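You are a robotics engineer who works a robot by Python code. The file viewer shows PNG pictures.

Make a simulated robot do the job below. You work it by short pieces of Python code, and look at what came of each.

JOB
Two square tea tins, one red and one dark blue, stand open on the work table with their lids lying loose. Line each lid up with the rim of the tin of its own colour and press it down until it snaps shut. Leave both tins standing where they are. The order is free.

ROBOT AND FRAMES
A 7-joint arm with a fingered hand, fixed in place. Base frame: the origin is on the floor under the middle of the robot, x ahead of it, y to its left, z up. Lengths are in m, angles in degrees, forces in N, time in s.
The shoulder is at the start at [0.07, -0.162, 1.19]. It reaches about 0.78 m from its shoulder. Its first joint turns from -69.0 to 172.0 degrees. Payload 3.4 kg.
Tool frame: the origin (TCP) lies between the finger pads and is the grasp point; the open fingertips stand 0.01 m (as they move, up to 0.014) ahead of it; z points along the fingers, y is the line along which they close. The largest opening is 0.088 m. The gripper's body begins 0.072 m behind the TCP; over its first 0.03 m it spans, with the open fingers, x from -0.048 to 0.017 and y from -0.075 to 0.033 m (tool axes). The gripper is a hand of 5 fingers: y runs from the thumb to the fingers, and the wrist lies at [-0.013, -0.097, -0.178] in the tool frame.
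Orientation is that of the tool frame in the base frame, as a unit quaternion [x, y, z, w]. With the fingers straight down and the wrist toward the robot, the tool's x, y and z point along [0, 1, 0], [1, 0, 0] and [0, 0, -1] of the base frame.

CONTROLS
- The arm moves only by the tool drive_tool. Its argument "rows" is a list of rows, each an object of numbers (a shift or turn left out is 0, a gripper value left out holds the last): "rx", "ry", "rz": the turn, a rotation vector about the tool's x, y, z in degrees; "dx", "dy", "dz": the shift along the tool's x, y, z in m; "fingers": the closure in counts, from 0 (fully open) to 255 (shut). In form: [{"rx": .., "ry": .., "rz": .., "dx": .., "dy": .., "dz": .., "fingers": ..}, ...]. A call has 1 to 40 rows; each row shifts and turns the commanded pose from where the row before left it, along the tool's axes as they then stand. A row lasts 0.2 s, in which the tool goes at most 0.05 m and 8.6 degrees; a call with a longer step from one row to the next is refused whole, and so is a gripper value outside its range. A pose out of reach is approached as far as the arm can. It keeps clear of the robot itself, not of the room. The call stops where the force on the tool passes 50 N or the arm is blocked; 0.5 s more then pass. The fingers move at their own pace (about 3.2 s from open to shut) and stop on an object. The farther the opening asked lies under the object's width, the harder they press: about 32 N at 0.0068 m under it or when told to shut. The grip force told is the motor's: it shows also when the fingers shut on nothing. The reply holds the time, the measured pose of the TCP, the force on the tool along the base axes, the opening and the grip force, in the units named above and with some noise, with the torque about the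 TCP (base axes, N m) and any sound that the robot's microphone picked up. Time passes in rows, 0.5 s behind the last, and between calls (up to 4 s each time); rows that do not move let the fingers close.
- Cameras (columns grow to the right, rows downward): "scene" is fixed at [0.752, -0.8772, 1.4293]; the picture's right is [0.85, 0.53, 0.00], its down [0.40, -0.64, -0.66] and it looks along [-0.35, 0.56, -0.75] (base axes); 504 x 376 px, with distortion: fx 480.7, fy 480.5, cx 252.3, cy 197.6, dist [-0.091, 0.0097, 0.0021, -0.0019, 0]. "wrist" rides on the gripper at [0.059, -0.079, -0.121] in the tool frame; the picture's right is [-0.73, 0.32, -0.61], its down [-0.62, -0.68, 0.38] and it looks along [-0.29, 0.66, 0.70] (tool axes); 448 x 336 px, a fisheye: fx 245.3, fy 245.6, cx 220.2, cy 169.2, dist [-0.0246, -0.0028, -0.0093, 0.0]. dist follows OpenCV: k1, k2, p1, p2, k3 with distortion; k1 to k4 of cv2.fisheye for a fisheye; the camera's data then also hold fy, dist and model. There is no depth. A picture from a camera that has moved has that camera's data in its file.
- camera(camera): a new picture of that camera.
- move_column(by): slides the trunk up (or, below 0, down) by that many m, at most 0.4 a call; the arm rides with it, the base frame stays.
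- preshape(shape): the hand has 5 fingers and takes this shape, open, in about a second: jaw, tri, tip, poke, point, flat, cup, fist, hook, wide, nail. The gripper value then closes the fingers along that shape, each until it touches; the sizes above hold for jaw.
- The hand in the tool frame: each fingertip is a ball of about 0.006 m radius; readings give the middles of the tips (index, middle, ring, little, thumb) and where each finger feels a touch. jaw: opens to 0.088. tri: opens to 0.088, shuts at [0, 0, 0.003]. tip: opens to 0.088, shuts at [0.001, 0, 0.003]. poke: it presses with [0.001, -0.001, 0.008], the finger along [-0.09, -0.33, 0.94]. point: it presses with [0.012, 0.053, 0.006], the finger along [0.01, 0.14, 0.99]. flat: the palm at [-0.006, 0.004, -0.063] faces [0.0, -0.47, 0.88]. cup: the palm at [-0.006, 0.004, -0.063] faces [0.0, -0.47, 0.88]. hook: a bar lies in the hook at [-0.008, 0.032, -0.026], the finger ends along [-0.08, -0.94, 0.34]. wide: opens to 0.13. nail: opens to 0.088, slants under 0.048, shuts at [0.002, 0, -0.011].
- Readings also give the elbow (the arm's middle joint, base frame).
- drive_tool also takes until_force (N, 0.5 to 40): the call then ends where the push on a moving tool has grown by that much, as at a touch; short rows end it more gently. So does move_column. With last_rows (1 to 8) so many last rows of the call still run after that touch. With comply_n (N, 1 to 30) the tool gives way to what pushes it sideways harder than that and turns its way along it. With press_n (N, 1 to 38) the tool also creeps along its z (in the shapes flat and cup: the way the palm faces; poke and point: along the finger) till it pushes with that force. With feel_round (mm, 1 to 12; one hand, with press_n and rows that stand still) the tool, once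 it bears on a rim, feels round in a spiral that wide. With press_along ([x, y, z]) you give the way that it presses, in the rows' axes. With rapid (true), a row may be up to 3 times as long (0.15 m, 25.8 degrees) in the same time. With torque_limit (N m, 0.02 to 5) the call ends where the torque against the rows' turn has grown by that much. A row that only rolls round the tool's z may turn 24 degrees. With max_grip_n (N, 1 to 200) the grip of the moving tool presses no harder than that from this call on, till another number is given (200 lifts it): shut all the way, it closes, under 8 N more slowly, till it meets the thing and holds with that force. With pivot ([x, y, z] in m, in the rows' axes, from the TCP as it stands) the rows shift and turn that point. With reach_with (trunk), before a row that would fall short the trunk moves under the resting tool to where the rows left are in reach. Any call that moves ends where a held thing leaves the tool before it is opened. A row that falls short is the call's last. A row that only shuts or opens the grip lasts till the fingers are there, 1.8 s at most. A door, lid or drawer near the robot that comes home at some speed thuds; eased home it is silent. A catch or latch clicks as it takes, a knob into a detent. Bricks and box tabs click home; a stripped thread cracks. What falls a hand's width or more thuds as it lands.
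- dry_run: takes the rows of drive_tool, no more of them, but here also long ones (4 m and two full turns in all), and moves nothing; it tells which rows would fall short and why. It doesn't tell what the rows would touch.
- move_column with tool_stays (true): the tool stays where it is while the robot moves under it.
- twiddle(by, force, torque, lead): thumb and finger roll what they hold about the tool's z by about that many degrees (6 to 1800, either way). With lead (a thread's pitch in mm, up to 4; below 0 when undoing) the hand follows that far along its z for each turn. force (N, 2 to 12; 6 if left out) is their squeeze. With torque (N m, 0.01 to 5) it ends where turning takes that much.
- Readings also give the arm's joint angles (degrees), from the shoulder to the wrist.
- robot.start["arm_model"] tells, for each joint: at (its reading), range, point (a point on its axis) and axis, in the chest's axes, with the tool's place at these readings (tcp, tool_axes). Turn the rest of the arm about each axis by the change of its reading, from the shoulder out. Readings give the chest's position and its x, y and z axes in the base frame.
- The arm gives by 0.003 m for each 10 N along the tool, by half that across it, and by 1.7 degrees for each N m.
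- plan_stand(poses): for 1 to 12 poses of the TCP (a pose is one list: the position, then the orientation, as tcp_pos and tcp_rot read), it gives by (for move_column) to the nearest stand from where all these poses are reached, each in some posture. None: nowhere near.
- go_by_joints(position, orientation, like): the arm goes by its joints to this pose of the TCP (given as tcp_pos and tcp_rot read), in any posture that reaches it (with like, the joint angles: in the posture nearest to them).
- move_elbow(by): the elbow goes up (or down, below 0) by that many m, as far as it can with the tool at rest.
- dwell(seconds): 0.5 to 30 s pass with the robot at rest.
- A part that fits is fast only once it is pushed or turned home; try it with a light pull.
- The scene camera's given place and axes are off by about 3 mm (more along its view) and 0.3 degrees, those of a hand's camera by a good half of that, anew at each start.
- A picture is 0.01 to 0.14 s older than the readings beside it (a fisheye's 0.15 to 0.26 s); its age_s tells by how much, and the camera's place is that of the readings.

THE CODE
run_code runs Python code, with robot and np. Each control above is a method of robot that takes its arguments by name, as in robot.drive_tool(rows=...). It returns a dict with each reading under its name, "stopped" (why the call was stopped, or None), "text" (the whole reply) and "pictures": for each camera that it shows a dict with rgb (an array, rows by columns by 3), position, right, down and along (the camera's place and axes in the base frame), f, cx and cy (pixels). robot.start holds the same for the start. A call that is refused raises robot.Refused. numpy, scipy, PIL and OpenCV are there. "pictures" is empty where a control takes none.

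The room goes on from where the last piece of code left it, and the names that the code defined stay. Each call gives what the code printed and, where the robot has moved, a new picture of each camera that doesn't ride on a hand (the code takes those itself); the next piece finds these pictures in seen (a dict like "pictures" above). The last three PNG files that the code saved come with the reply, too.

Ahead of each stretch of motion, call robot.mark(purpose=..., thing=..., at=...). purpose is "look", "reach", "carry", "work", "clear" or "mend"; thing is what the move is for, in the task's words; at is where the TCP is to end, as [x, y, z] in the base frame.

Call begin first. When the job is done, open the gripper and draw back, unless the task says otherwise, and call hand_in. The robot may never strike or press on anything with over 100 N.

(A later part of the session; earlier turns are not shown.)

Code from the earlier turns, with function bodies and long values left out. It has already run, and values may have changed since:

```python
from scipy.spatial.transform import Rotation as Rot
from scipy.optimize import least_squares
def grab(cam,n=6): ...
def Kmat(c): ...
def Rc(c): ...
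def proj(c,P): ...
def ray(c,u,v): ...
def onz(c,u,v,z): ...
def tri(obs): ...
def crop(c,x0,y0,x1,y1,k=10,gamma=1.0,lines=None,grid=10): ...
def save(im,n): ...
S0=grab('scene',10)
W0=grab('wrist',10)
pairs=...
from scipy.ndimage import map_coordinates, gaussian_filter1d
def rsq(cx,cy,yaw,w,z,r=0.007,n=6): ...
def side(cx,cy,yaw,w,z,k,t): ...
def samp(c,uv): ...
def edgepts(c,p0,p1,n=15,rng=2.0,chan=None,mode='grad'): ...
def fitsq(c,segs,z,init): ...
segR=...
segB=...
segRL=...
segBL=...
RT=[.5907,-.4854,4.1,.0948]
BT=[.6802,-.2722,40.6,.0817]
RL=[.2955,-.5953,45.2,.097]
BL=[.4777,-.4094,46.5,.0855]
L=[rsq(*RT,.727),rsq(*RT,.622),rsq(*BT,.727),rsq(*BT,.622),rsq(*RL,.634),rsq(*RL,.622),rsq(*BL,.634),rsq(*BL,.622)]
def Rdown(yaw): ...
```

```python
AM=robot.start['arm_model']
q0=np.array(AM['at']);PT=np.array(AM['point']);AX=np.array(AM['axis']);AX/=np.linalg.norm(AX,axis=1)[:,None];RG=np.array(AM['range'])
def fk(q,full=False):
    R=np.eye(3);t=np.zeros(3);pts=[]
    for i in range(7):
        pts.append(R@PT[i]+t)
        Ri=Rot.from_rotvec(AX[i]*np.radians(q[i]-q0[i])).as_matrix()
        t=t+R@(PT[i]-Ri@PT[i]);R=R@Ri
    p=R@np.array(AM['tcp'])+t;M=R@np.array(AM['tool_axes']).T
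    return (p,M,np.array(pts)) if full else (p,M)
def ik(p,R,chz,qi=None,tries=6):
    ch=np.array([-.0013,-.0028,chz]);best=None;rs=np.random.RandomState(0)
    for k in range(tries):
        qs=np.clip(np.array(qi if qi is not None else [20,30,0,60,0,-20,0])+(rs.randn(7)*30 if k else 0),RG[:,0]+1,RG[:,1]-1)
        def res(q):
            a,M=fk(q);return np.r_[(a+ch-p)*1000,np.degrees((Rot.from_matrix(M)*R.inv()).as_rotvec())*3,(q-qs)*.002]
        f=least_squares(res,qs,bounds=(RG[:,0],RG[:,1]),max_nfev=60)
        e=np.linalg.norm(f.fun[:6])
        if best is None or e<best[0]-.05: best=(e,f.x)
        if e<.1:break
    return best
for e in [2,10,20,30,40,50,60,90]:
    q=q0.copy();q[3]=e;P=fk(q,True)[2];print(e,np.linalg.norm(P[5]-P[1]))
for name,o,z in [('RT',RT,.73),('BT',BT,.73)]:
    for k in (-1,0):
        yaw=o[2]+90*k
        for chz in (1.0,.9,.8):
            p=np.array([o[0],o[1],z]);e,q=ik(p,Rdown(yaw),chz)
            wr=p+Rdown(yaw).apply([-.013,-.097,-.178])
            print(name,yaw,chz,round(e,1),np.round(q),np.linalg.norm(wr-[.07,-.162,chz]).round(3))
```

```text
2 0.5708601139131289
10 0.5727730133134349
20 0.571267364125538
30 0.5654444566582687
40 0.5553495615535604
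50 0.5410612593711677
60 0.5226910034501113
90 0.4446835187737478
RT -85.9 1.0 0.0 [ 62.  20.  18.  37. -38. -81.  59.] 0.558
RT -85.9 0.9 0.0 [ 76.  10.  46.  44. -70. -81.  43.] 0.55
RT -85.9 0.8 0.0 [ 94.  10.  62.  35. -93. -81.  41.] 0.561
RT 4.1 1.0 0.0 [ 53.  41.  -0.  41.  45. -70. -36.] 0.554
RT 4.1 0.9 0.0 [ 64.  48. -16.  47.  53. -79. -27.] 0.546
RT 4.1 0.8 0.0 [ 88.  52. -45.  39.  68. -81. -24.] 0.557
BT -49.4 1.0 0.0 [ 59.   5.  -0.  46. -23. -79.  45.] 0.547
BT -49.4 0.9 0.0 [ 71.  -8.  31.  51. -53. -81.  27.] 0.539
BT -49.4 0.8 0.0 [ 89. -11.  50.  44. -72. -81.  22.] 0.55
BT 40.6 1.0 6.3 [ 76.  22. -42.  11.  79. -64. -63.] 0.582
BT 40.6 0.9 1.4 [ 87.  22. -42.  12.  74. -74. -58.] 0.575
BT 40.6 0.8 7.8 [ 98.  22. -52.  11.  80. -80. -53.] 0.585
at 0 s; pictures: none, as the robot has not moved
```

```python
def rows_between(p0,R0,p1,R1,n=1):
    rows=[];rv=(R0.inv()*R1).as_rotvec();Rp=R0;pp=np.array(p0,float)
    for i in range(1,n+1):
        R=R0*Rot.from_rotvec(rv*i/n);p=np.array(p0)+(np.array(p1)-p0)*i/n
        d=Rp.inv().apply(p-pp);w=np.degrees((Rp.inv()*R).as_rotvec())
        rows.append(dict(dx=d[0],dy=d[1],dz=d[2],rx=w[0],ry=w[1],rz=w[2]));Rp=R;pp=p
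    return [{k:float(v) for k,v in r.items()} for r in rows]
P0=np.array(robot.start['tcp_pos']);R0=Rot.from_quat(robot.start['tcp_rot'])
for name,o,z,yaw in [('RT',RT,.73,4.1),('RT',RT,.73,-85.9),('BT',BT,.73,-49.4),('RL',RL,.63,-44.8),('RL',RL,.63,45.2),('BL',BL,.63,-43.5),('BL',BL,.63,46.5)]:
    print(name,yaw,robot.dry_run(rows=rows_between(P0,R0,[o[0],o[1],z],Rdown(yaw)))['text'])
    print('  ',[robot.plan_stand(poses=[[o[0],o[1],zz,*Rdown(yaw).as_quat()]])['text'] for zz in (z-.01,z+.03)])
    for chz in (1.04,1.0,.96,.92):
        for zz in (z-.008,z+.035):
            e,q=ik(np.array([o[0],o[1],zz]),Rdown(yaw),chz,tries=2);print('     ',chz,round(zz,3),round(e,1),np.round(q))
```

```text
RT 4.1 would fall short: row 1 (row 1: the arm is stretched; short by 0.042 m and 0.0 degrees; the last pose is in reach with the trunk moved by -0.1 m; with reach_with the robot looks for a place from which the rows are in reach)
fingertips at the last pose, as now bent (base frame): [[0.64, -0.475, 0.729], [0.642, -0.489, 0.728], [0.643, -0.503, 0.731], [0.642, -0.516, 0.747], [0.542, -0.487, 0.73]]
   ['by: None', 'by: None']
      1.04 0.722 0.0 [ 53.  40.  -3.  32.  49. -62. -41.]
      1.04 0.765 0.0 [ 53.  40.   3.  40.  42. -70. -37.]
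      1.0 0.722 0.0 [ 53.  41.  -1.  40.  45. -69. -36.]
      1.0 0.765 0.0 [ 56.  42.   1.  45.  43. -75. -34.]
      0.96 0.722 0.0 [ 56.  42.  -2.  44.  45. -74. -33.]
      0.96 0.765 0.0 [ 60.  45.  -8.  47.  49. -78. -29.]
      0.92 0.722 0.0 [ 60.  44.  -5.  46.  46. -79. -30.]
      0.92 0.765 0.0 [ 67.  49. -18.  46.  54. -80. -26.]
RT -85.9 would fall short: row 1 (row 1: the arm is stretched; short by 0.037 m and 8.0 degrees; the last pose is in reach with the trunk moved by -0.15 m; with reach_with the robot looks for a place from which the rows are in reach)
fingertips at the last pose, as now bent (base frame): [[0.6, -0.532, 0.729], [0.586, -0.534, 0.728], [0.572, -0.535, 0.731], [0.559, -0.534, 0.747], [0.588, -0.433, 0.73]]
   ['by: None', 'by: None']
      1.04 0.722 0.0 [ 61.  24.   1.  26. -23. -74.  69.]
      1.04 0.765 0.0 [ 61.  21.  15.  37. -35. -81.  60.]
      1.0 0.722 0.0 [ 61.  21.  13.  36. -34. -81.  61.]
      1.0 0.765 0.0 [ 66.  15.  33.  41. -54. -81.  51.]
      0.96 0.722 0.0 [ 66.  15.  32.  41. -53. -81.  51.]
      0.96 0.765 0.0 [ 72.  12.  42.  43. -65. -81.  45.]
      0.92 0.722 0.0 [ 72.  12.  42.  43. -64. -81.  46.]
      0.92 0.765 0.0 [ 78.  10.  49.  43. -74. -81.  42.]
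BT -49.4 would fall short: row 1 (row 1: the arm is stretched; short by 0.035 m and 4.0 degrees; the last pose is in reach with the trunk moved by -0.1 m; with reach_with the robot looks for a place from which the rows are in reach)
fingertips at the last pose, as now bent (base frame): [[0.717, -0.304, 0.728], [0.707, -0.314, 0.728], [0.696, -0.323, 0.731], [0.685, -0.33, 0.747], [0.648, -0.232, 0.729]]
   ['by: -0.3', 'by: -0.2']
      1.04 0.722 0.0 [ 58.   7.  -6.  38. -19. -71.  51.]
      1.04 0.765 0.0 [ 59.   6.  -2.  45. -22. -78.  46.]
      1.0 0.722 0.0 [ 59.   7.  -6.  45. -18. -78.  48.]
      1.0 0.765 0.0 [ 62.   1.  11.  49. -33. -81.  38.]
      0.96 0.722 0.0 [ 62.   1.  10.  49. -32. -81.  39.]
      0.96 0.765 0.0 [ 67.  -5.  25.  51. -46. -81.  30.]
      0.92 0.722 0.0 [ 67.  -5.  24.  51. -46. -81.  30.]
      0.92 0.765 0.0 [ 74.  -9.  35.  51. -56. -81.  25.]
RL -44.8 every row is in reach
fingertips at the last pose, as now bent (base frame): [[0.335, -0.625, 0.63], [0.325, -0.635, 0.629], [0.316, -0.645, 0.632], [0.305, -0.653, 0.648], [0.261, -0.558, 0.63]]
   ['by: -0.2', 'by: -0.2']
      1.04 0.622 0.0 [-17.  37.  41.  82.  34. -56.   9.]
      1.04 0.665 0.0 [-20.  40.  44.  89.  35. -63.  12.]
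      1.0 0.622 0.0 [-22.  41.  42.  88.  37. -61.  15.]
      1.0 0.665 0.0 [-24.  43.  47.  94.  38. -68.  16.]
      0.96 0.622 0.0 [-24.  44.  46.  94.  39. -67.  17.]
      0.96 0.665 0.0 [-27.  48.  50.  98.  42. -72.  20.]
      0.92 0.622 0.0 [-19.  43.  52.  98.  37. -77.  13.]
      0.92 0.665 0.0 [-27.  50.  55. 101.  44. -78.  20.]
RL 45.2 would fall short: row 1 (row 1: the arm is stretched; short by 0.075 m and 10.0 degrees; the last pose is in reach with the trunk moved by -0.2 m; with reach_with the robot looks for a place from which the rows are in reach)
fingertips at the last pose, as now bent (base frame): [[0.327, -0.555, 0.629], [0.338, -0.564, 0.628], [0.348, -0.574, 0.631], [0.356, -0.585, 0.647], [0.261, -0.629, 0.631]]
   ['by: -0.4', 'by: -0.3']
      1.04 0.622 10.3 [  26.   63.  -32.   11.  123.  -80. -121.]
      1.04 0.665 0.1 [  35.   70.  -71.   16.  155.  -81. -120.]
      1.0 0.622 0.6 [  38.   70.  -83.   15.  164.  -81. -121.]
      1.0 0.665 0.0 [   4.   75.  -12.   36.  124.  -81. -105.]
      0.96 0.622 0.0 [   5.   75.  -13.   35.  124.  -81. -106.]
      0.96 0.665 0.0 [ -13.   80.    4.   44.  127.  -81. -100.]
      0.92 0.622 0.0 [ -12.   79.    3.   44.  127.  -81. -100.]
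      0.92 0.665 0.0 [-44.  84.  33.  49. 132. -81. -97.]
BL -43.5 every row is in reach
fingertips at the last pose, as now bent (base frame): [[0.518, -0.438, 0.629], [0.509, -0.449, 0.628], [0.499, -0.459, 0.631], [0.489, -0.467, 0.647], [0.442, -0.373, 0.63]]
   ['by: -0.2', 'by: -0.1']
      1.04 0.622 0.0 [ 10.  23.  12.  88.   1. -71.  33.]
      1.04 0.665 0.0 [ 12.  24.  13.  95.   2. -80.  31.]
      1.0 0.622 0.0 [ 11.  28.   9.  95.   5. -79.  36.]
      1.0 0.665 0.0 [ 13.  50. -10. 100.  21. -81.  58.]
      0.96 0.622 0.0 [ 12.  49.  -9. 100.  20. -81.  56.]
      0.96 0.665 0.0 [ 21.  63. -24. 104.  31. -81.  68.]
      0.92 0.622 0.0 [ 21.  62. -23. 104.  31. -81.  67.]
      0.92 0.665 0.0 [ 35.  71. -38. 107.  40. -81.  73.]
BL 46.5 would fall short: row 1 (row 1: the arm is stretched; short by 0.035 m and 5.0 degrees; the last pose is in reach with the trunk moved by -0.15 m; with reach_with the robot looks for a place from which the rows are in reach)
fingertips at the last pose, as now bent (base frame): [[0.509, -0.369, 0.629], [0.519, -0.378, 0.628], [0.53, -0.387, 0.631], [0.538, -0.398, 0.647], [0.444, -0.444, 0.63]]
   ['by: -0.4', 'by: -0.3']
      1.04 0.622 0.0 [ 28.  52. -25.  53.  95. -63. -75.]
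      1.04 0.665 0.0 [ 23.  50.  -8.  62.  83. -73. -68.]
      1.0 0.622 0.0 [ 24.  52. -13.  62.  86. -70. -68.]
      1.0 0.665 0.0 [ 23.  50.  -1.  68.  79. -80. -63.]
      0.96 0.622 0.0 [ 23.  49.   1.  68.  77. -81. -64.]
      0.96 0.665 0.0 [ 26.  58. -10.  73.  88. -77. -57.]
      0.92 0.622 0.0 [ 25.  55.  -6.  73.  84. -80. -58.]
      0.92 0.665 0.0 [ 31.  65. -19.  76.  95. -75. -53.]
at 0 s; pictures: scene
```

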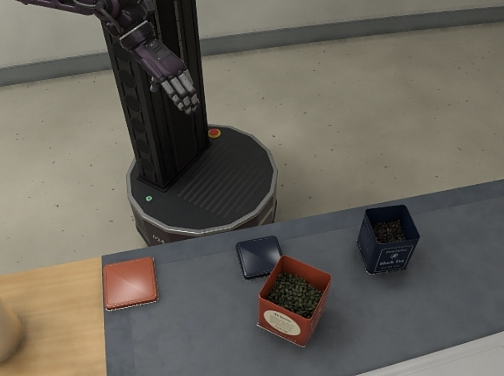

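```python
from scipy.interpolate import PchipInterpolator
last=robot.start
def show(r):
    global last; last=r; print(r['text']); return r
def cur(): return np.array(last['tcp_pos']),Rot.from_quat(last['tcp_rot'])
def path(wps,R1=None,vmax=.04,wmax=7.,fingers=None,start=None,rot_span=(0,1),nmin=3):
    p0,Ra=start or cur(); R1=R1 if R1 is not None else Ra
    W=np.array([p0]+[np.array(w,float) for w in wps]);s=np.r_[0,np.cumsum(np.linalg.norm(np.diff(W,axis=0),axis=1)+1e-9)]
    f=PchipInterpolator(s/s[-1],W);uu=np.linspace(0,1,400);D=f(uu);sl=np.r_[0,np.cumsum(np.linalg.norm(np.diff(D,axis=0),axis=1)+1e-12)]
    rv=(Ra.inv()*R1).as_rotvec()
    for n in range(nmin,41):
        t=(np.arange(n)+.5)/n; v=np.minimum(1,np.minimum(t,1-t)/.28); a=np.r_[0,np.cumsum(v)/v.sum()]
        P=f(np.interp(a*sl[-1],sl,uu)); b=np.clip((a-rot_span[0])/(rot_span[1]-rot_span[0]),0,1)
        if np.linalg.norm(np.diff(P,axis=0),axis=1).max()<=vmax and np.diff(b).max()*np.degrees(np.linalg.norm(rv))<=wmax: break
    rows=[]
    for i in range(n):
        rows+=rows_between(P[i],Ra*Rot.from_rotvec(rv*b[i]),P[i+1],Ra*Rot.from_rotvec(rv*b[i+1]))
    if fingers is not None: rows[0]['fingers']=fingers
    return rows
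tgt=[RL[0],RL[1],.675]
robot.mark(purpose='reach',thing='red lid',at=[RL[0],RL[1],.632])
show(robot.preshape(shape='wide'))
show(robot.move_column(by=-.17))
rows=path([tgt],Rdown(-44.8),fingers=28)
print(robot.dry_run(rows=rows)['text'])
```

```text
time_s: 0.9
tcp_pos: [0.2286, -0.3227, 0.8636]
tcp_rot: [0.706, 0.708, 0.001, 0.0]
ft_force: [0.9, -0.2, -0.1]
wrist_torque: [-0.03, 0.02, -0.03]
opening: 0.1264
finger_force: 0.0
shape: wide
fingertips: [[0.0053, 0.0701, -0.0102], [-0.0093, 0.07, -0.0096], [-0.023, 0.0689, -0.012], [-0.038, 0.0631, -0.0292], [-0.0013, -0.0703, -0.0124]]
joint angles: [-66.1, 41.1, 38.8, 143.9, 40.1, -50.1, 19.0]
elbow: [-0.1225, -0.3775, 1.0804]
trunk travel left (down, up): [-0.676, 0.264]
chest position: [-0.0013, -0.0028, 1.1903]
chest axes: [[1.0, 0.0, 0.0009], [0.0, 1.0, 0.0021], [-0.0009, -0.0021, 1.0]]
time_s: 3.5
tcp_pos: [0.2282, -0.3214, 0.6958]
tcp_rot: [0.706, 0.708, 0.001, 0.0]
ft_force: [0.7, -0.5, -0.1]
wrist_torque: [-0.03, -0.01, -0.01]
opening: 0.13
finger_force: 0.0
shape: wide
fingertips: [[0.0043, 0.0708, -0.0123], [-0.0095, 0.0709, -0.0108], [-0.0232, 0.0708, -0.0138], [-0.0381, 0.065, -0.0307], [0.0009, -0.0703, -0.0135]]
joint angles: [-66.2, 41.1, 38.9, 144.1, 40.1, -50.2, 19.1]
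elbow: [-0.1237, -0.3794, 0.9097]
trunk travel left (down, up): [-0.506, 0.434]
chest position: [-0.0014, -0.0014, 1.0198]
chest axes: [[1.0, 0.0, 0.0009], [0.0, 1.0, 0.002], [-0.0009, -0.002, 1.0]]
every row is in reach
fingertips at the last pose, as now bent (base frame): [[0.351, -0.642, 0.687], [0.341, -0.652, 0.685], [0.331, -0.662, 0.688], [0.317, -0.668, 0.705], [0.247, -0.545, 0.687]]
at 3 s; pictures: scene
```

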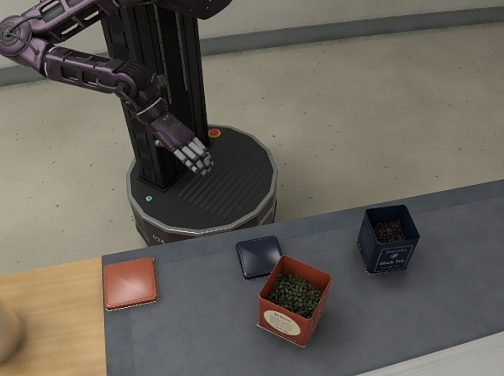

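```python
W1=grab('wrist',8)
print(onz(S0,22,335,.622))
rows=path([[RL[0],RL[1],.662]],Rdown(-44.8),fingers=28)
show(robot.drive_tool(rows=rows))
W2=grab('wrist',8);S2=grab('scene',8)
save(crop(W1,0,0,448,336,3,.8,L,grid=50),'a.png')
save(crop(W2,0,0,448,336,3,.8,L,grid=50),'b.png')
save(crop(S2,40,150,200,330,6,.8,L,grid=20),'c.png')
```

```text
[ 0.1988 -0.7846  0.622 ]
time_s: 6.6
tcp_pos: [0.2981, -0.5955, 0.662]
tcp_rot: [0.923, 0.384, -0.001, 0.0]
ft_force: [1.0, 0.6, 0.1]
wrist_torque: [-0.03, -0.01, -0.02]
opening: 0.1175
finger_force: 0.0
shape: wide
fingertips: [[0.005, 0.0632, -0.0059], [-0.0092, 0.064, -0.006], [-0.0232, 0.0649, -0.0093], [-0.0372, 0.061, -0.0258], [0.0003, -0.0641, -0.007]]
joint angles: [-27.7, 46.4, 41.6, 91.5, 39.4, -60.4, 21.4]
elbow: [-0.0045, -0.397, 0.8349]
joints allow a turn about the tool's z of: [40.0, -80.0]
trunk travel left (down, up): [-0.506, 0.434]
chest position: [-0.0015, -0.003, 1.0206]
chest axes: [[1.0, 0.0, 0.0005], [0.0, 1.0, 0.0026], [-0.0005, -0.0026, 1.0]]
at 7 s; pictures: scene, a.png, b.png, c.png
```

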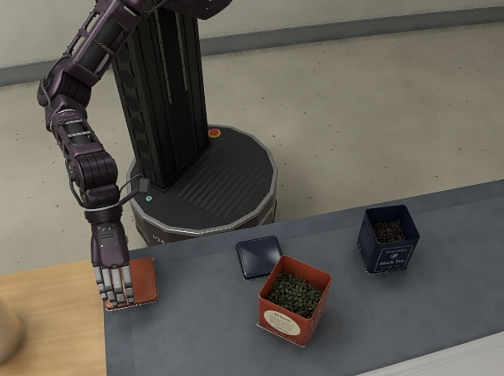

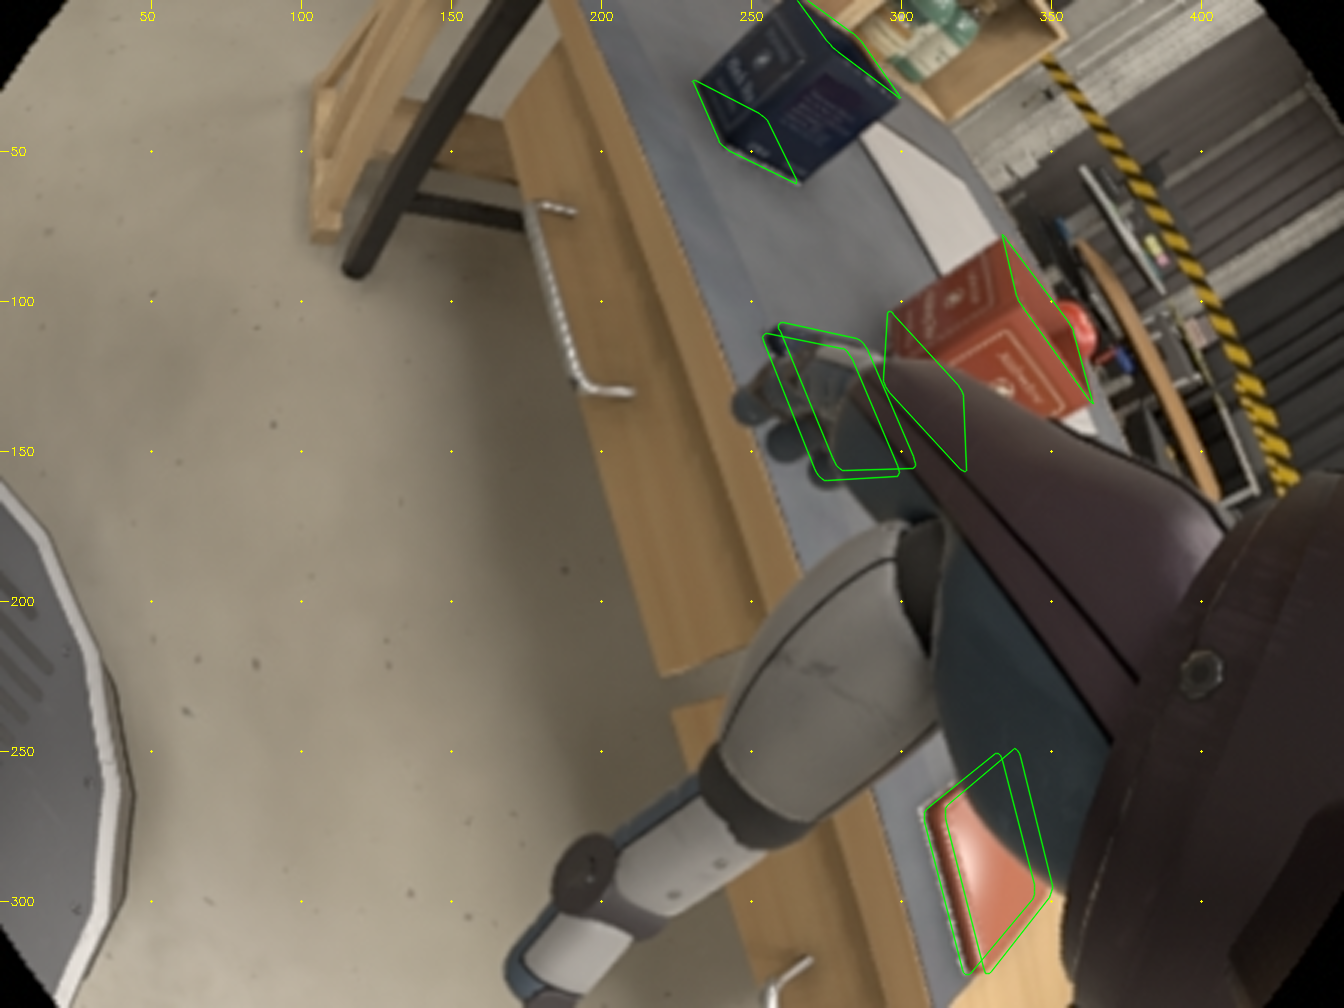

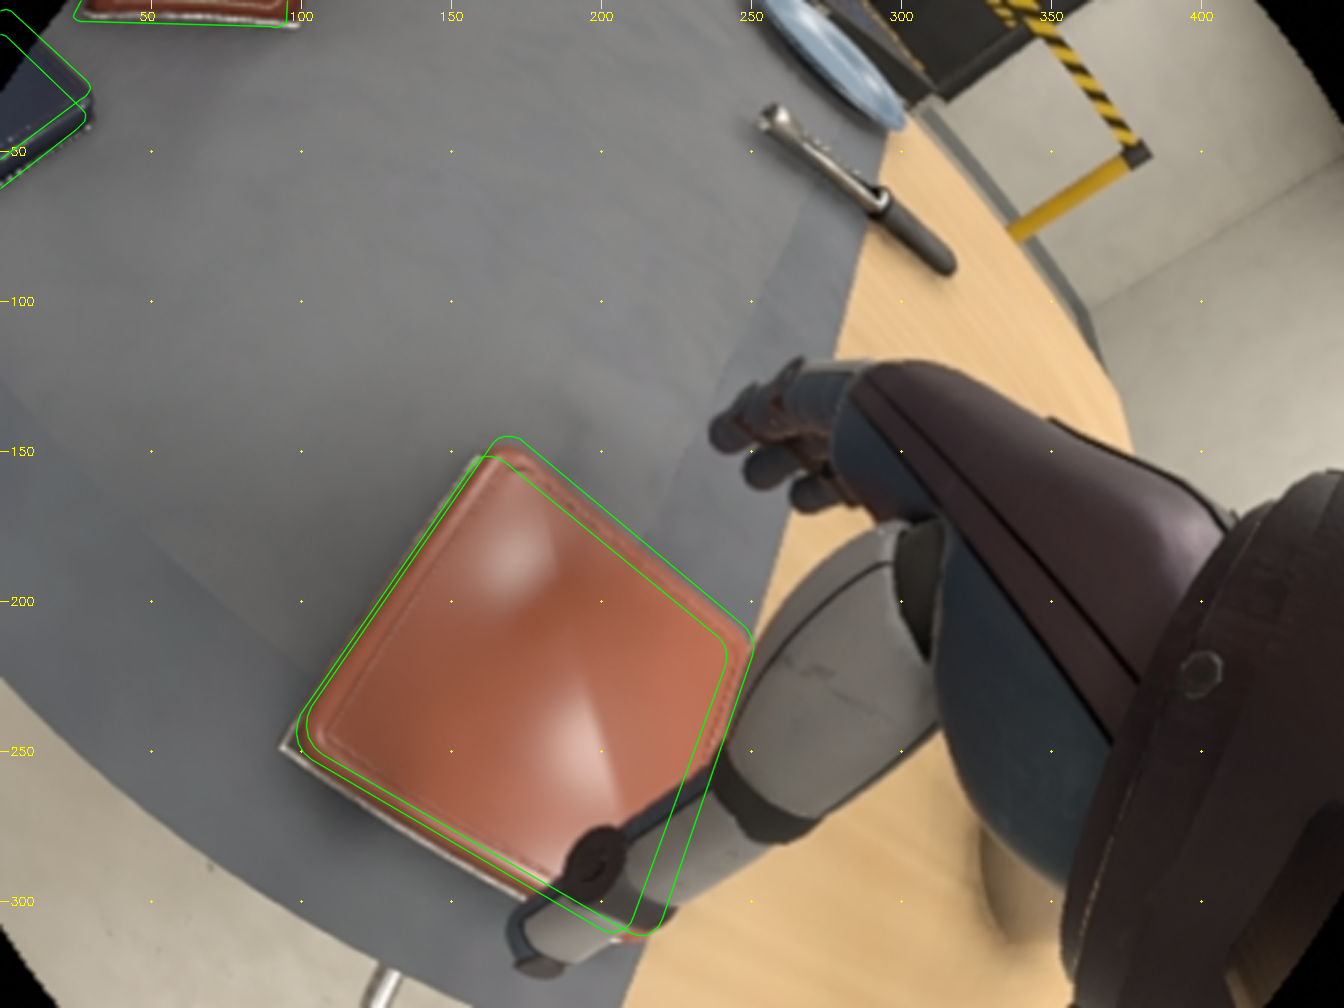

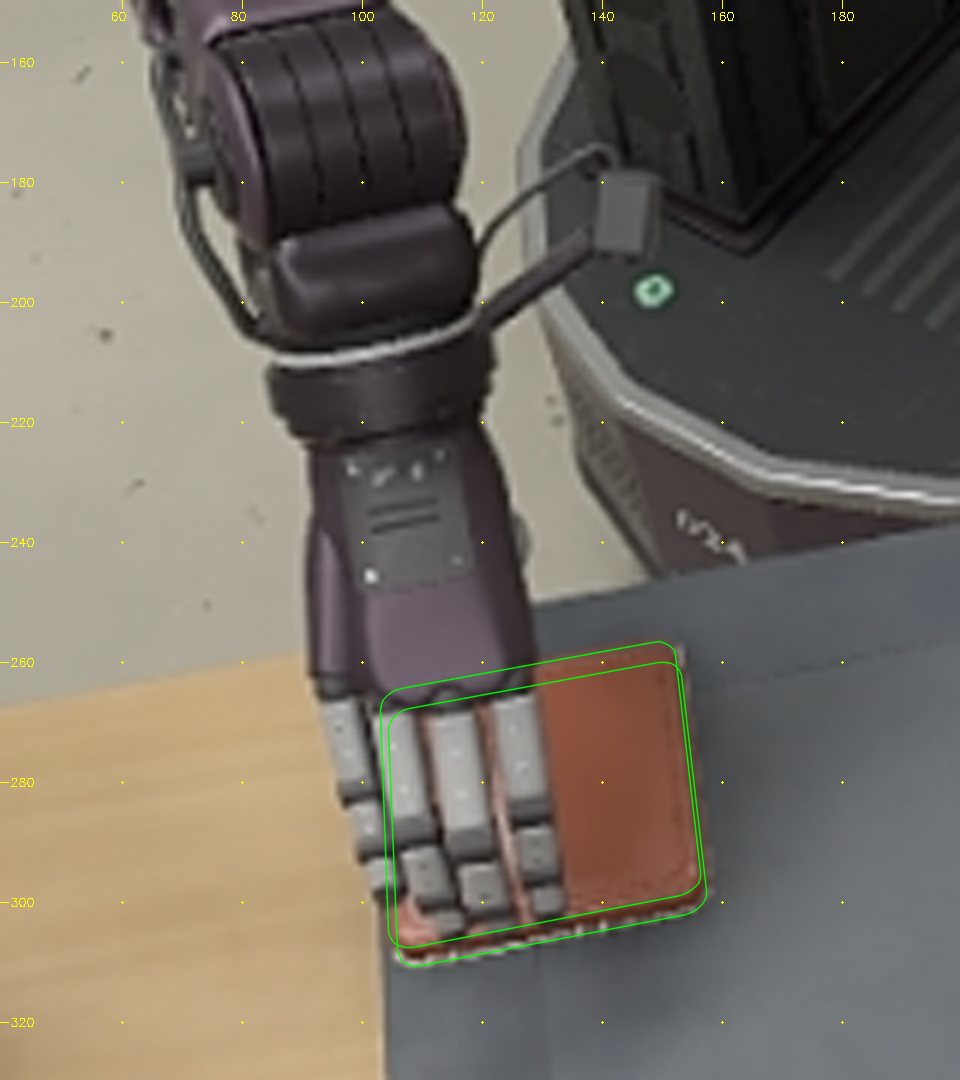

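```python
save(crop(W2,85,135,260,325,6,.8),'a.png')
save(crop(W1,295,245,365,335,12,.8),'b.png')
save(crop(W1,220,0,375,150,7,.7),'c.png')
```

```text
at 7 s; pictures: a.png, b.png, c.png
```

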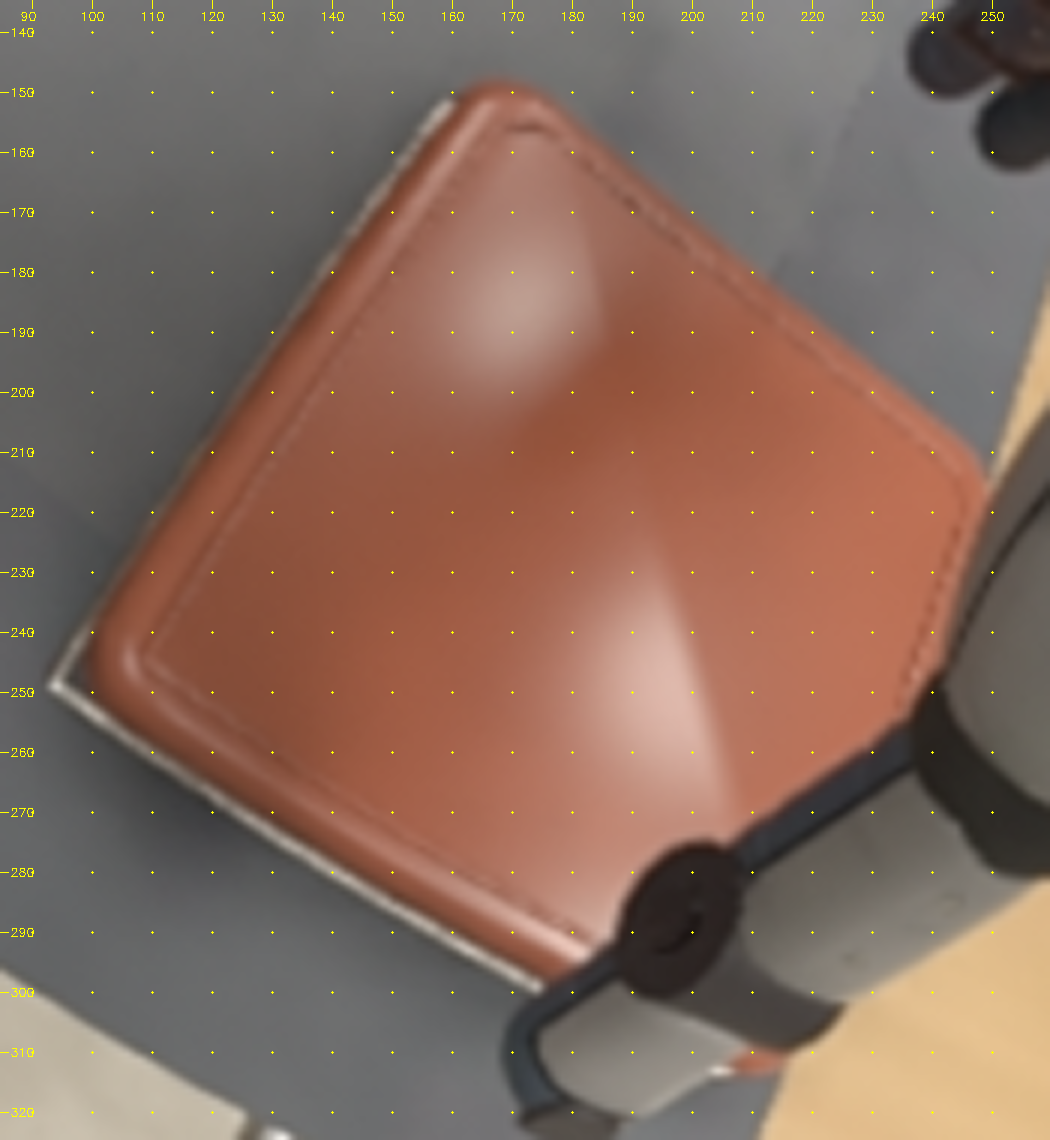

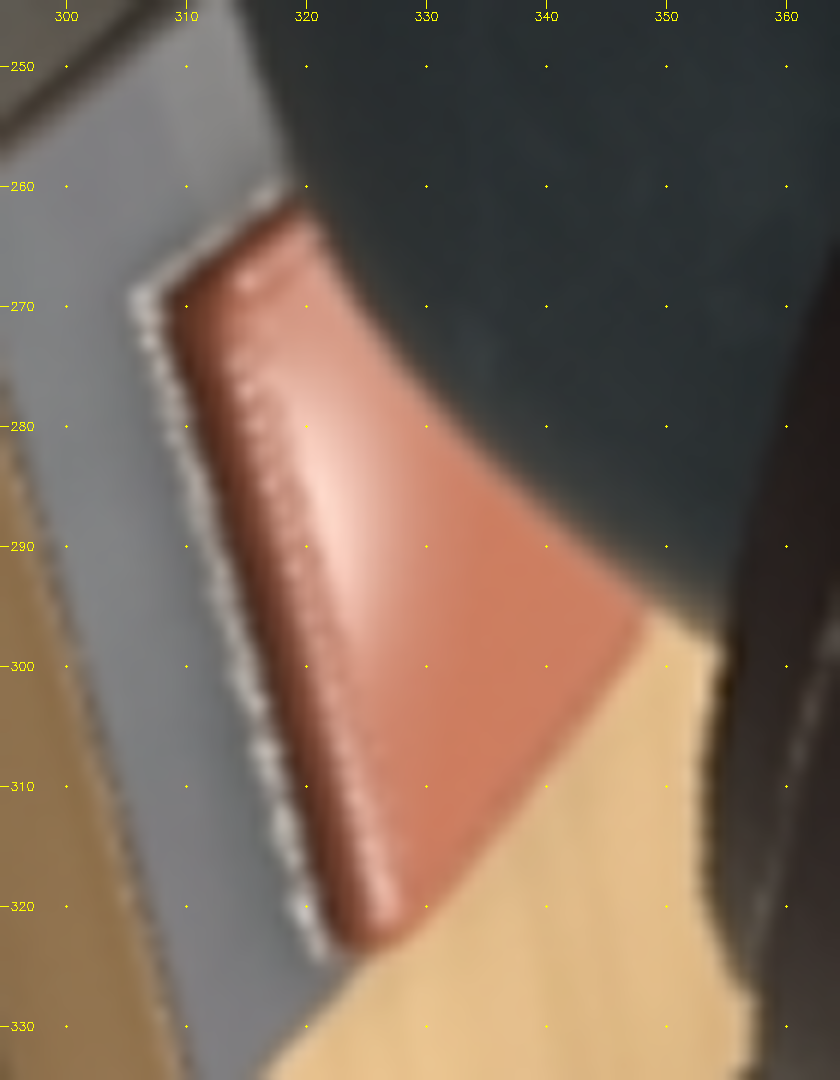

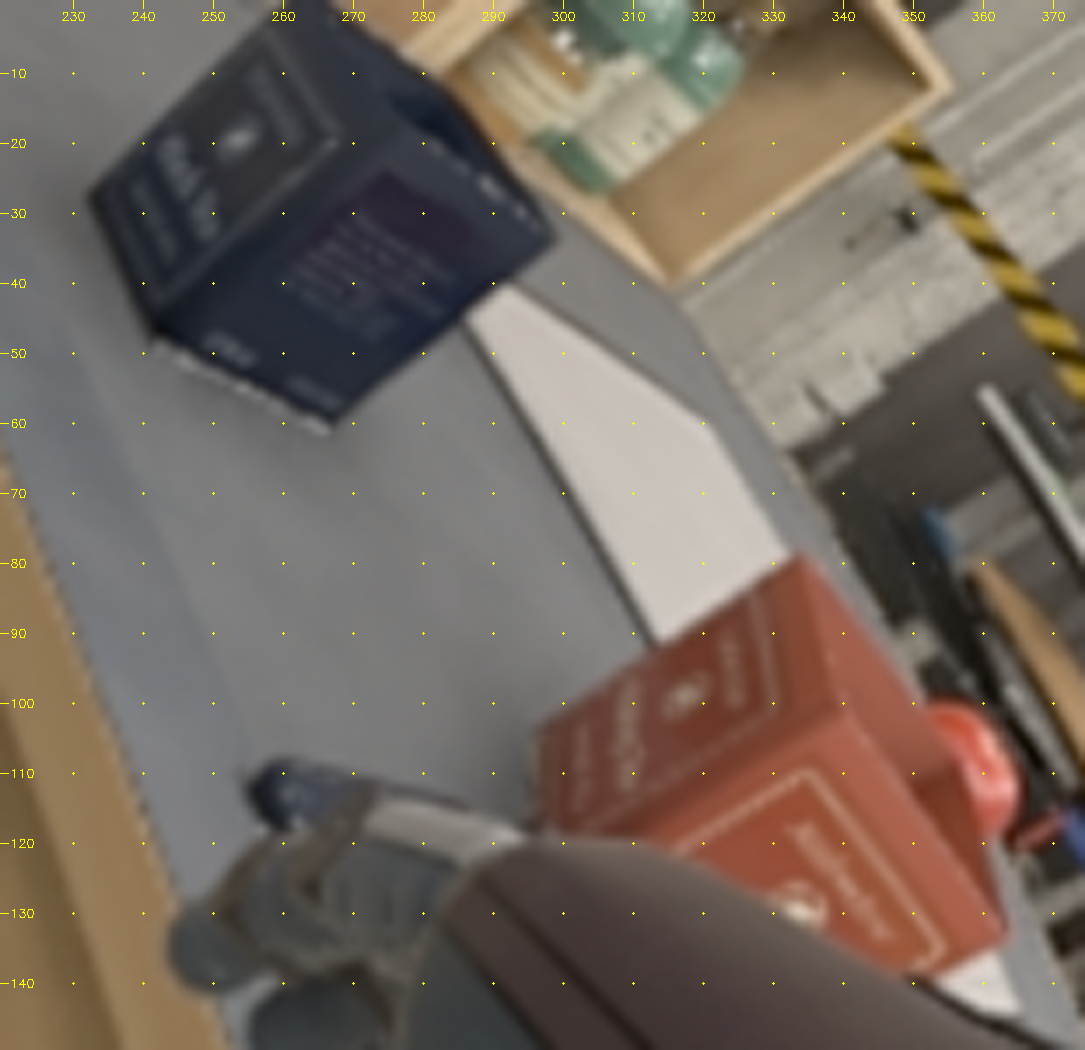

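```python
a,e=tri([(W2,93.7,249),(W1,306,269.3),(W0,230,282)]);print(a,e)
print(*tri([(W2,93.7,249),(W1,306,269.3),(S0,153,257.8)]))
print(*tri([(W2,159,151.8),(S0,158,300.3)]))
print(*tri([(W1,321.3,324),(W0,243.5,322)]))
p,R=cur()
for z in (.620,.622,.624):
    A=np.array([onz(W2,*uv,z) for uv in [(93.7,249),(159,151.8),(174,299),(204.5,313)]])
    print(z,R.inv().apply(A-p),np.linalg.norm(A[0]-A[1]))
for z in (.630,.632,.634):
    A=np.array([onz(W2,*uv,z) for uv in [(180,154.5),(240,204.5)]])
    print(z,R.inv().apply(A-p))
print(*tri([(W2,109,244.5),(W1,316,269.5)]))
print(*tri([(W2,172,155.5),(S0,153.3,295.5)]))
print(*tri([(W2,245.5,218),(S0,108.3,303)]))
ft=np.array(last['fingertips']);print(proj(W2,p+R.apply(ft)))
```

```text
[ 0.2932 -0.5261  0.6227] [array([0.7, 0.5]), array([0.5, 2.1]), array([-0.4, -1.8])]
[ 0.2944 -0.5245  0.6232] [array([-1.8, -1.1]), array([0.4, 0.8]), array([0. , 0.2])]
[ 0.3622 -0.5928  0.6199] [array([-0.4, -0.3]), array([-0.2,  0. ])]
[ 0.2288 -0.5907  0.6243] [array([-0. ,  0.3]), array([ 0. , -0.2])]
0.62 [[ 0.0462 -0.0519  0.042 ]
 [ 0.0467  0.0435  0.0419]
 [-0.0201 -0.052   0.0421]
 [-0.0487 -0.0513  0.0421]] 0.09546341688071466
0.622 [[ 0.0464 -0.0523  0.04  ]
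 [ 0.0469  0.042   0.0399]
 [-0.0192 -0.0523  0.0401]
 [-0.0474 -0.0516  0.0401]] 0.09429136756357881
0.624 [[ 0.0465 -0.0526  0.038 ]
 [ 0.047   0.0405  0.0379]
 [-0.0182 -0.0527  0.0381]
 [-0.0461 -0.052   0.0381]] 0.09311931824644294
0.63 [[ 0.0323  0.0476  0.0319]
 [-0.0374  0.0475  0.032 ]]
0.632 [[ 0.0327  0.0459  0.0299]
 [-0.0362  0.0458  0.03  ]]
0.634 [[ 0.033   0.0443  0.0279]
 [-0.0349  0.0442  0.028 ]]
[ 0.2954 -0.533   0.6345] [array([-1.8, -2. ]), array([0.2, 1.1])]
[ 0.3535 -0.5951  0.6329] [array([-1.7, -1.3]), array([-0.9,  0.1])]
[ 0.2931 -0.6524  0.6337] [array([-1.1, -0.9]), array([-0.6, -0.2])]
[[239.5963 143.412 ]
 [252.4305 154.4331]
 [267.1863 163.1422]
 [292.8731 169.3884]
 [176.4669 307.8529]]
at 7 s; pictures: none, as the robot has not moved
```

```python
robot.mark(purpose='reach',thing='red lid',at=[.2956,-.593,.628])
rows=[dict(dy=-.0015,dz=.004,fingers=43),dict(dy=-.0015,dz=.005),dict(dy=-.0005,dz=.005)]+[dict(dz=.005)]*3+[dict(dz=.002)]*2+[dict(dz=.001)]*9
show(robot.drive_tool(rows=rows,until_force=2.5))
W3=grab('wrist',6);S3=grab('scene',6)
save(crop(W3,85,100,330,336,5,.8),'a.png')
save(crop(S3,80,230,180,330,9,.8),'b.png')
```

```text
time_s: 10.5
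tcp_pos: [0.2955, -0.5938, 0.6228]
tcp_rot: [0.923, 0.384, 0.0, 0.003]
ft_force: [-0.3, 0.4, 3.0]
wrist_torque: [-0.11, -0.03, 0.01]
opening: 0.1087
finger_force: 0.0
shape: wide
fingertips: [[0.005, 0.0589, -0.0038], [-0.0085, 0.0595, -0.002], [-0.0231, 0.0604, -0.0058], [-0.0363, 0.057, -0.0229], [-0.0001, -0.0606, -0.0039]]
touch: [-, [-0.0086, 0.0646, 0.0038], -, -, -]
joint angles: [-25.8, 43.6, 37.8, 86.9, 37.1, -54.5, 19.8]
elbow: [-0.0018, -0.3859, 0.8218]
joints allow a turn about the tool's z of: [40.0, -80.0]
trunk travel left (down, up): [-0.506, 0.434]
chest position: [-0.0017, -0.0025, 1.0206]
chest axes: [[1.0, 0.0, 0.0007], [0.0, 1.0, 0.002], [-0.0007, -0.002, 1.0]]
stopped in row 17: the force on the tool changed by as much as was asked; the commanded pose now lies on the row's line, as far along as the tool got
at 10 s; pictures: scene, a.png, b.png
```

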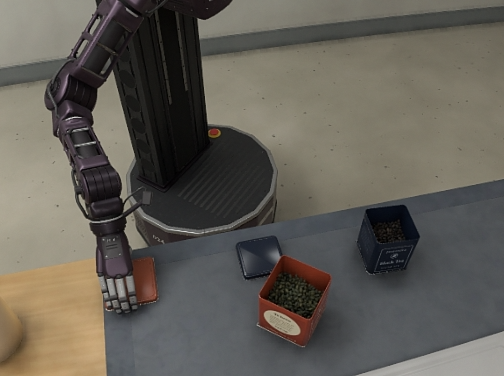

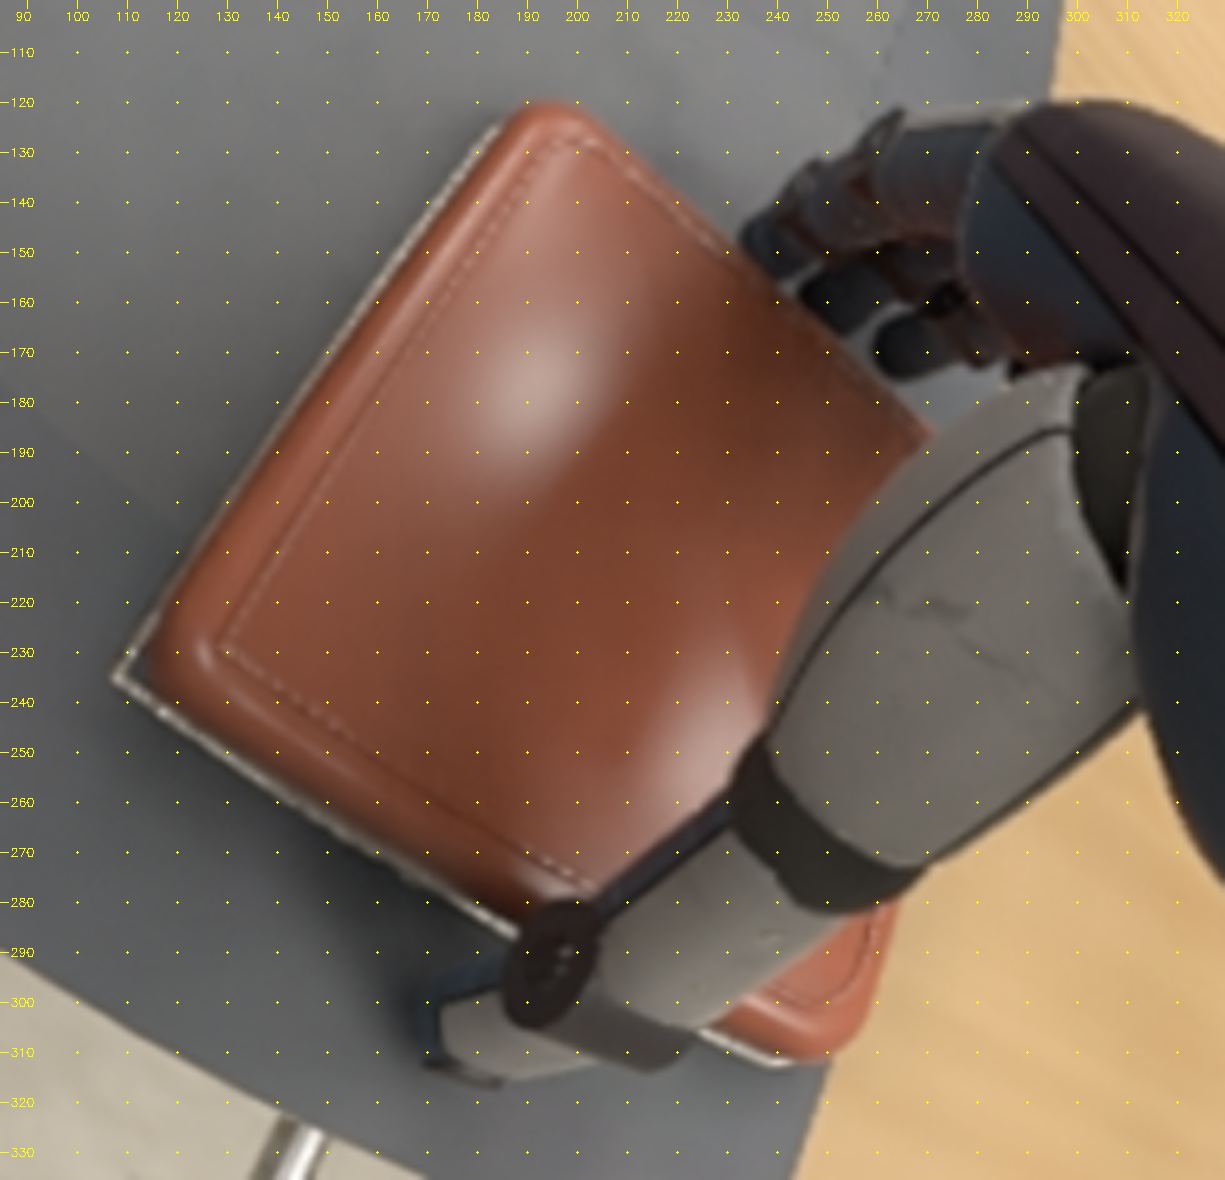

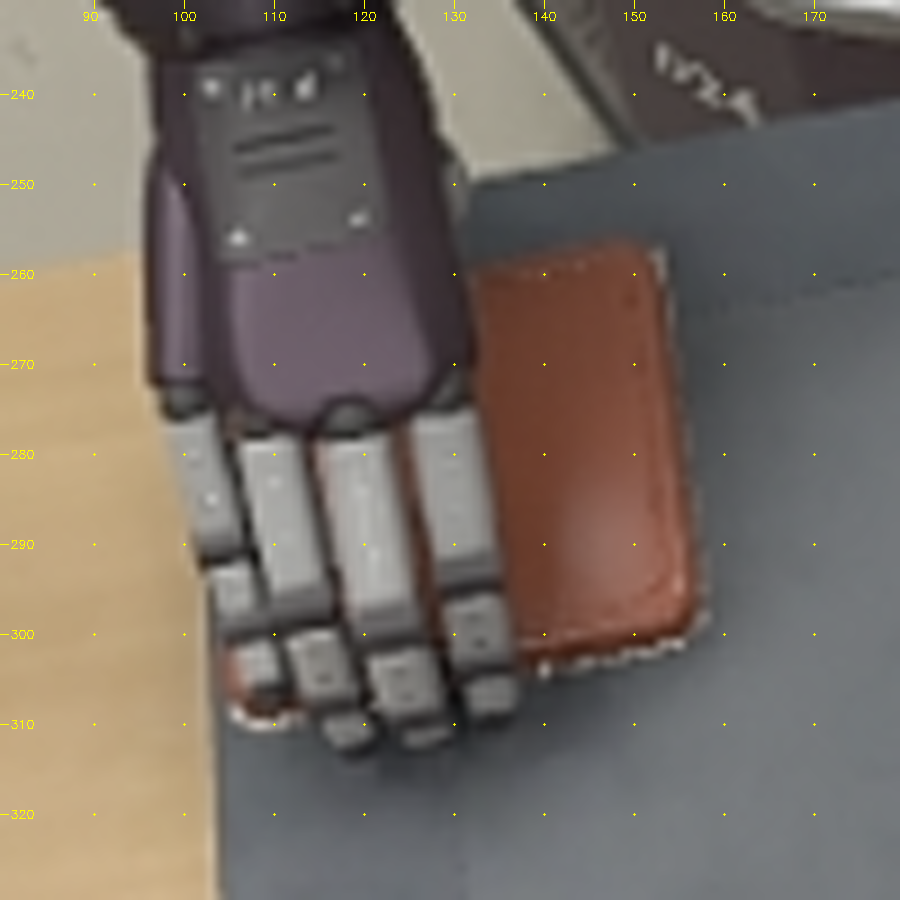

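```python
show(robot.drive_tool(rows=[dict(dz=-.002,fingers=52),dict(dz=-.0017,fingers=62),dict(fingers=110),dict(),dict()],max_grip_n=18))
W4=grab('wrist',6);S4=grab('scene',6);st4=last
save(crop(W4,85,100,330,336,5,.8),'a.png')
save(crop(S4,80,230,180,330,9,.8),'b.png')
```

```text
time_s: 11.9
tcp_pos: [0.2951, -0.592, 0.6263]
tcp_rot: [0.923, 0.385, 0.0, 0.001]
ft_force: [-0.6, -0.9, 0.3]
mean force: [-0.16, -0.01, 0.61]
wrist_torque: [-0.03, 0.01, 0.0]
opening: 0.1019
finger_force: 17.4
shape: wide
fingertips: [[0.005, 0.056, -0.0021], [-0.0091, 0.0553, -0.0012], [-0.0228, 0.0563, -0.0017], [-0.0366, 0.0509, -0.0183], [0.0012, -0.0532, 0.0008]]
touch: [[0.005, 0.052, -0.0027], [-0.0087, 0.0532, -0.0003], [-0.022, 0.0516, -0.0029], -, [0.0014, -0.0488, -0.002]]
joint angles: [-25.8, 43.8, 38.0, 87.3, 37.3, -55.2, 20.0]
elbow: [-0.0012, -0.3889, 0.8212]
joints allow a turn about the tool's z of: [40.0, -80.0]
trunk travel left (down, up): [-0.506, 0.434]
chest position: [-0.0015, -0.0029, 1.0206]
chest axes: [[1.0, 0.0, 0.0005], [0.0, 1.0, 0.0025], [-0.0005, -0.0025, 1.0]]
at 12 s; pictures: scene, a.png, b.png
```

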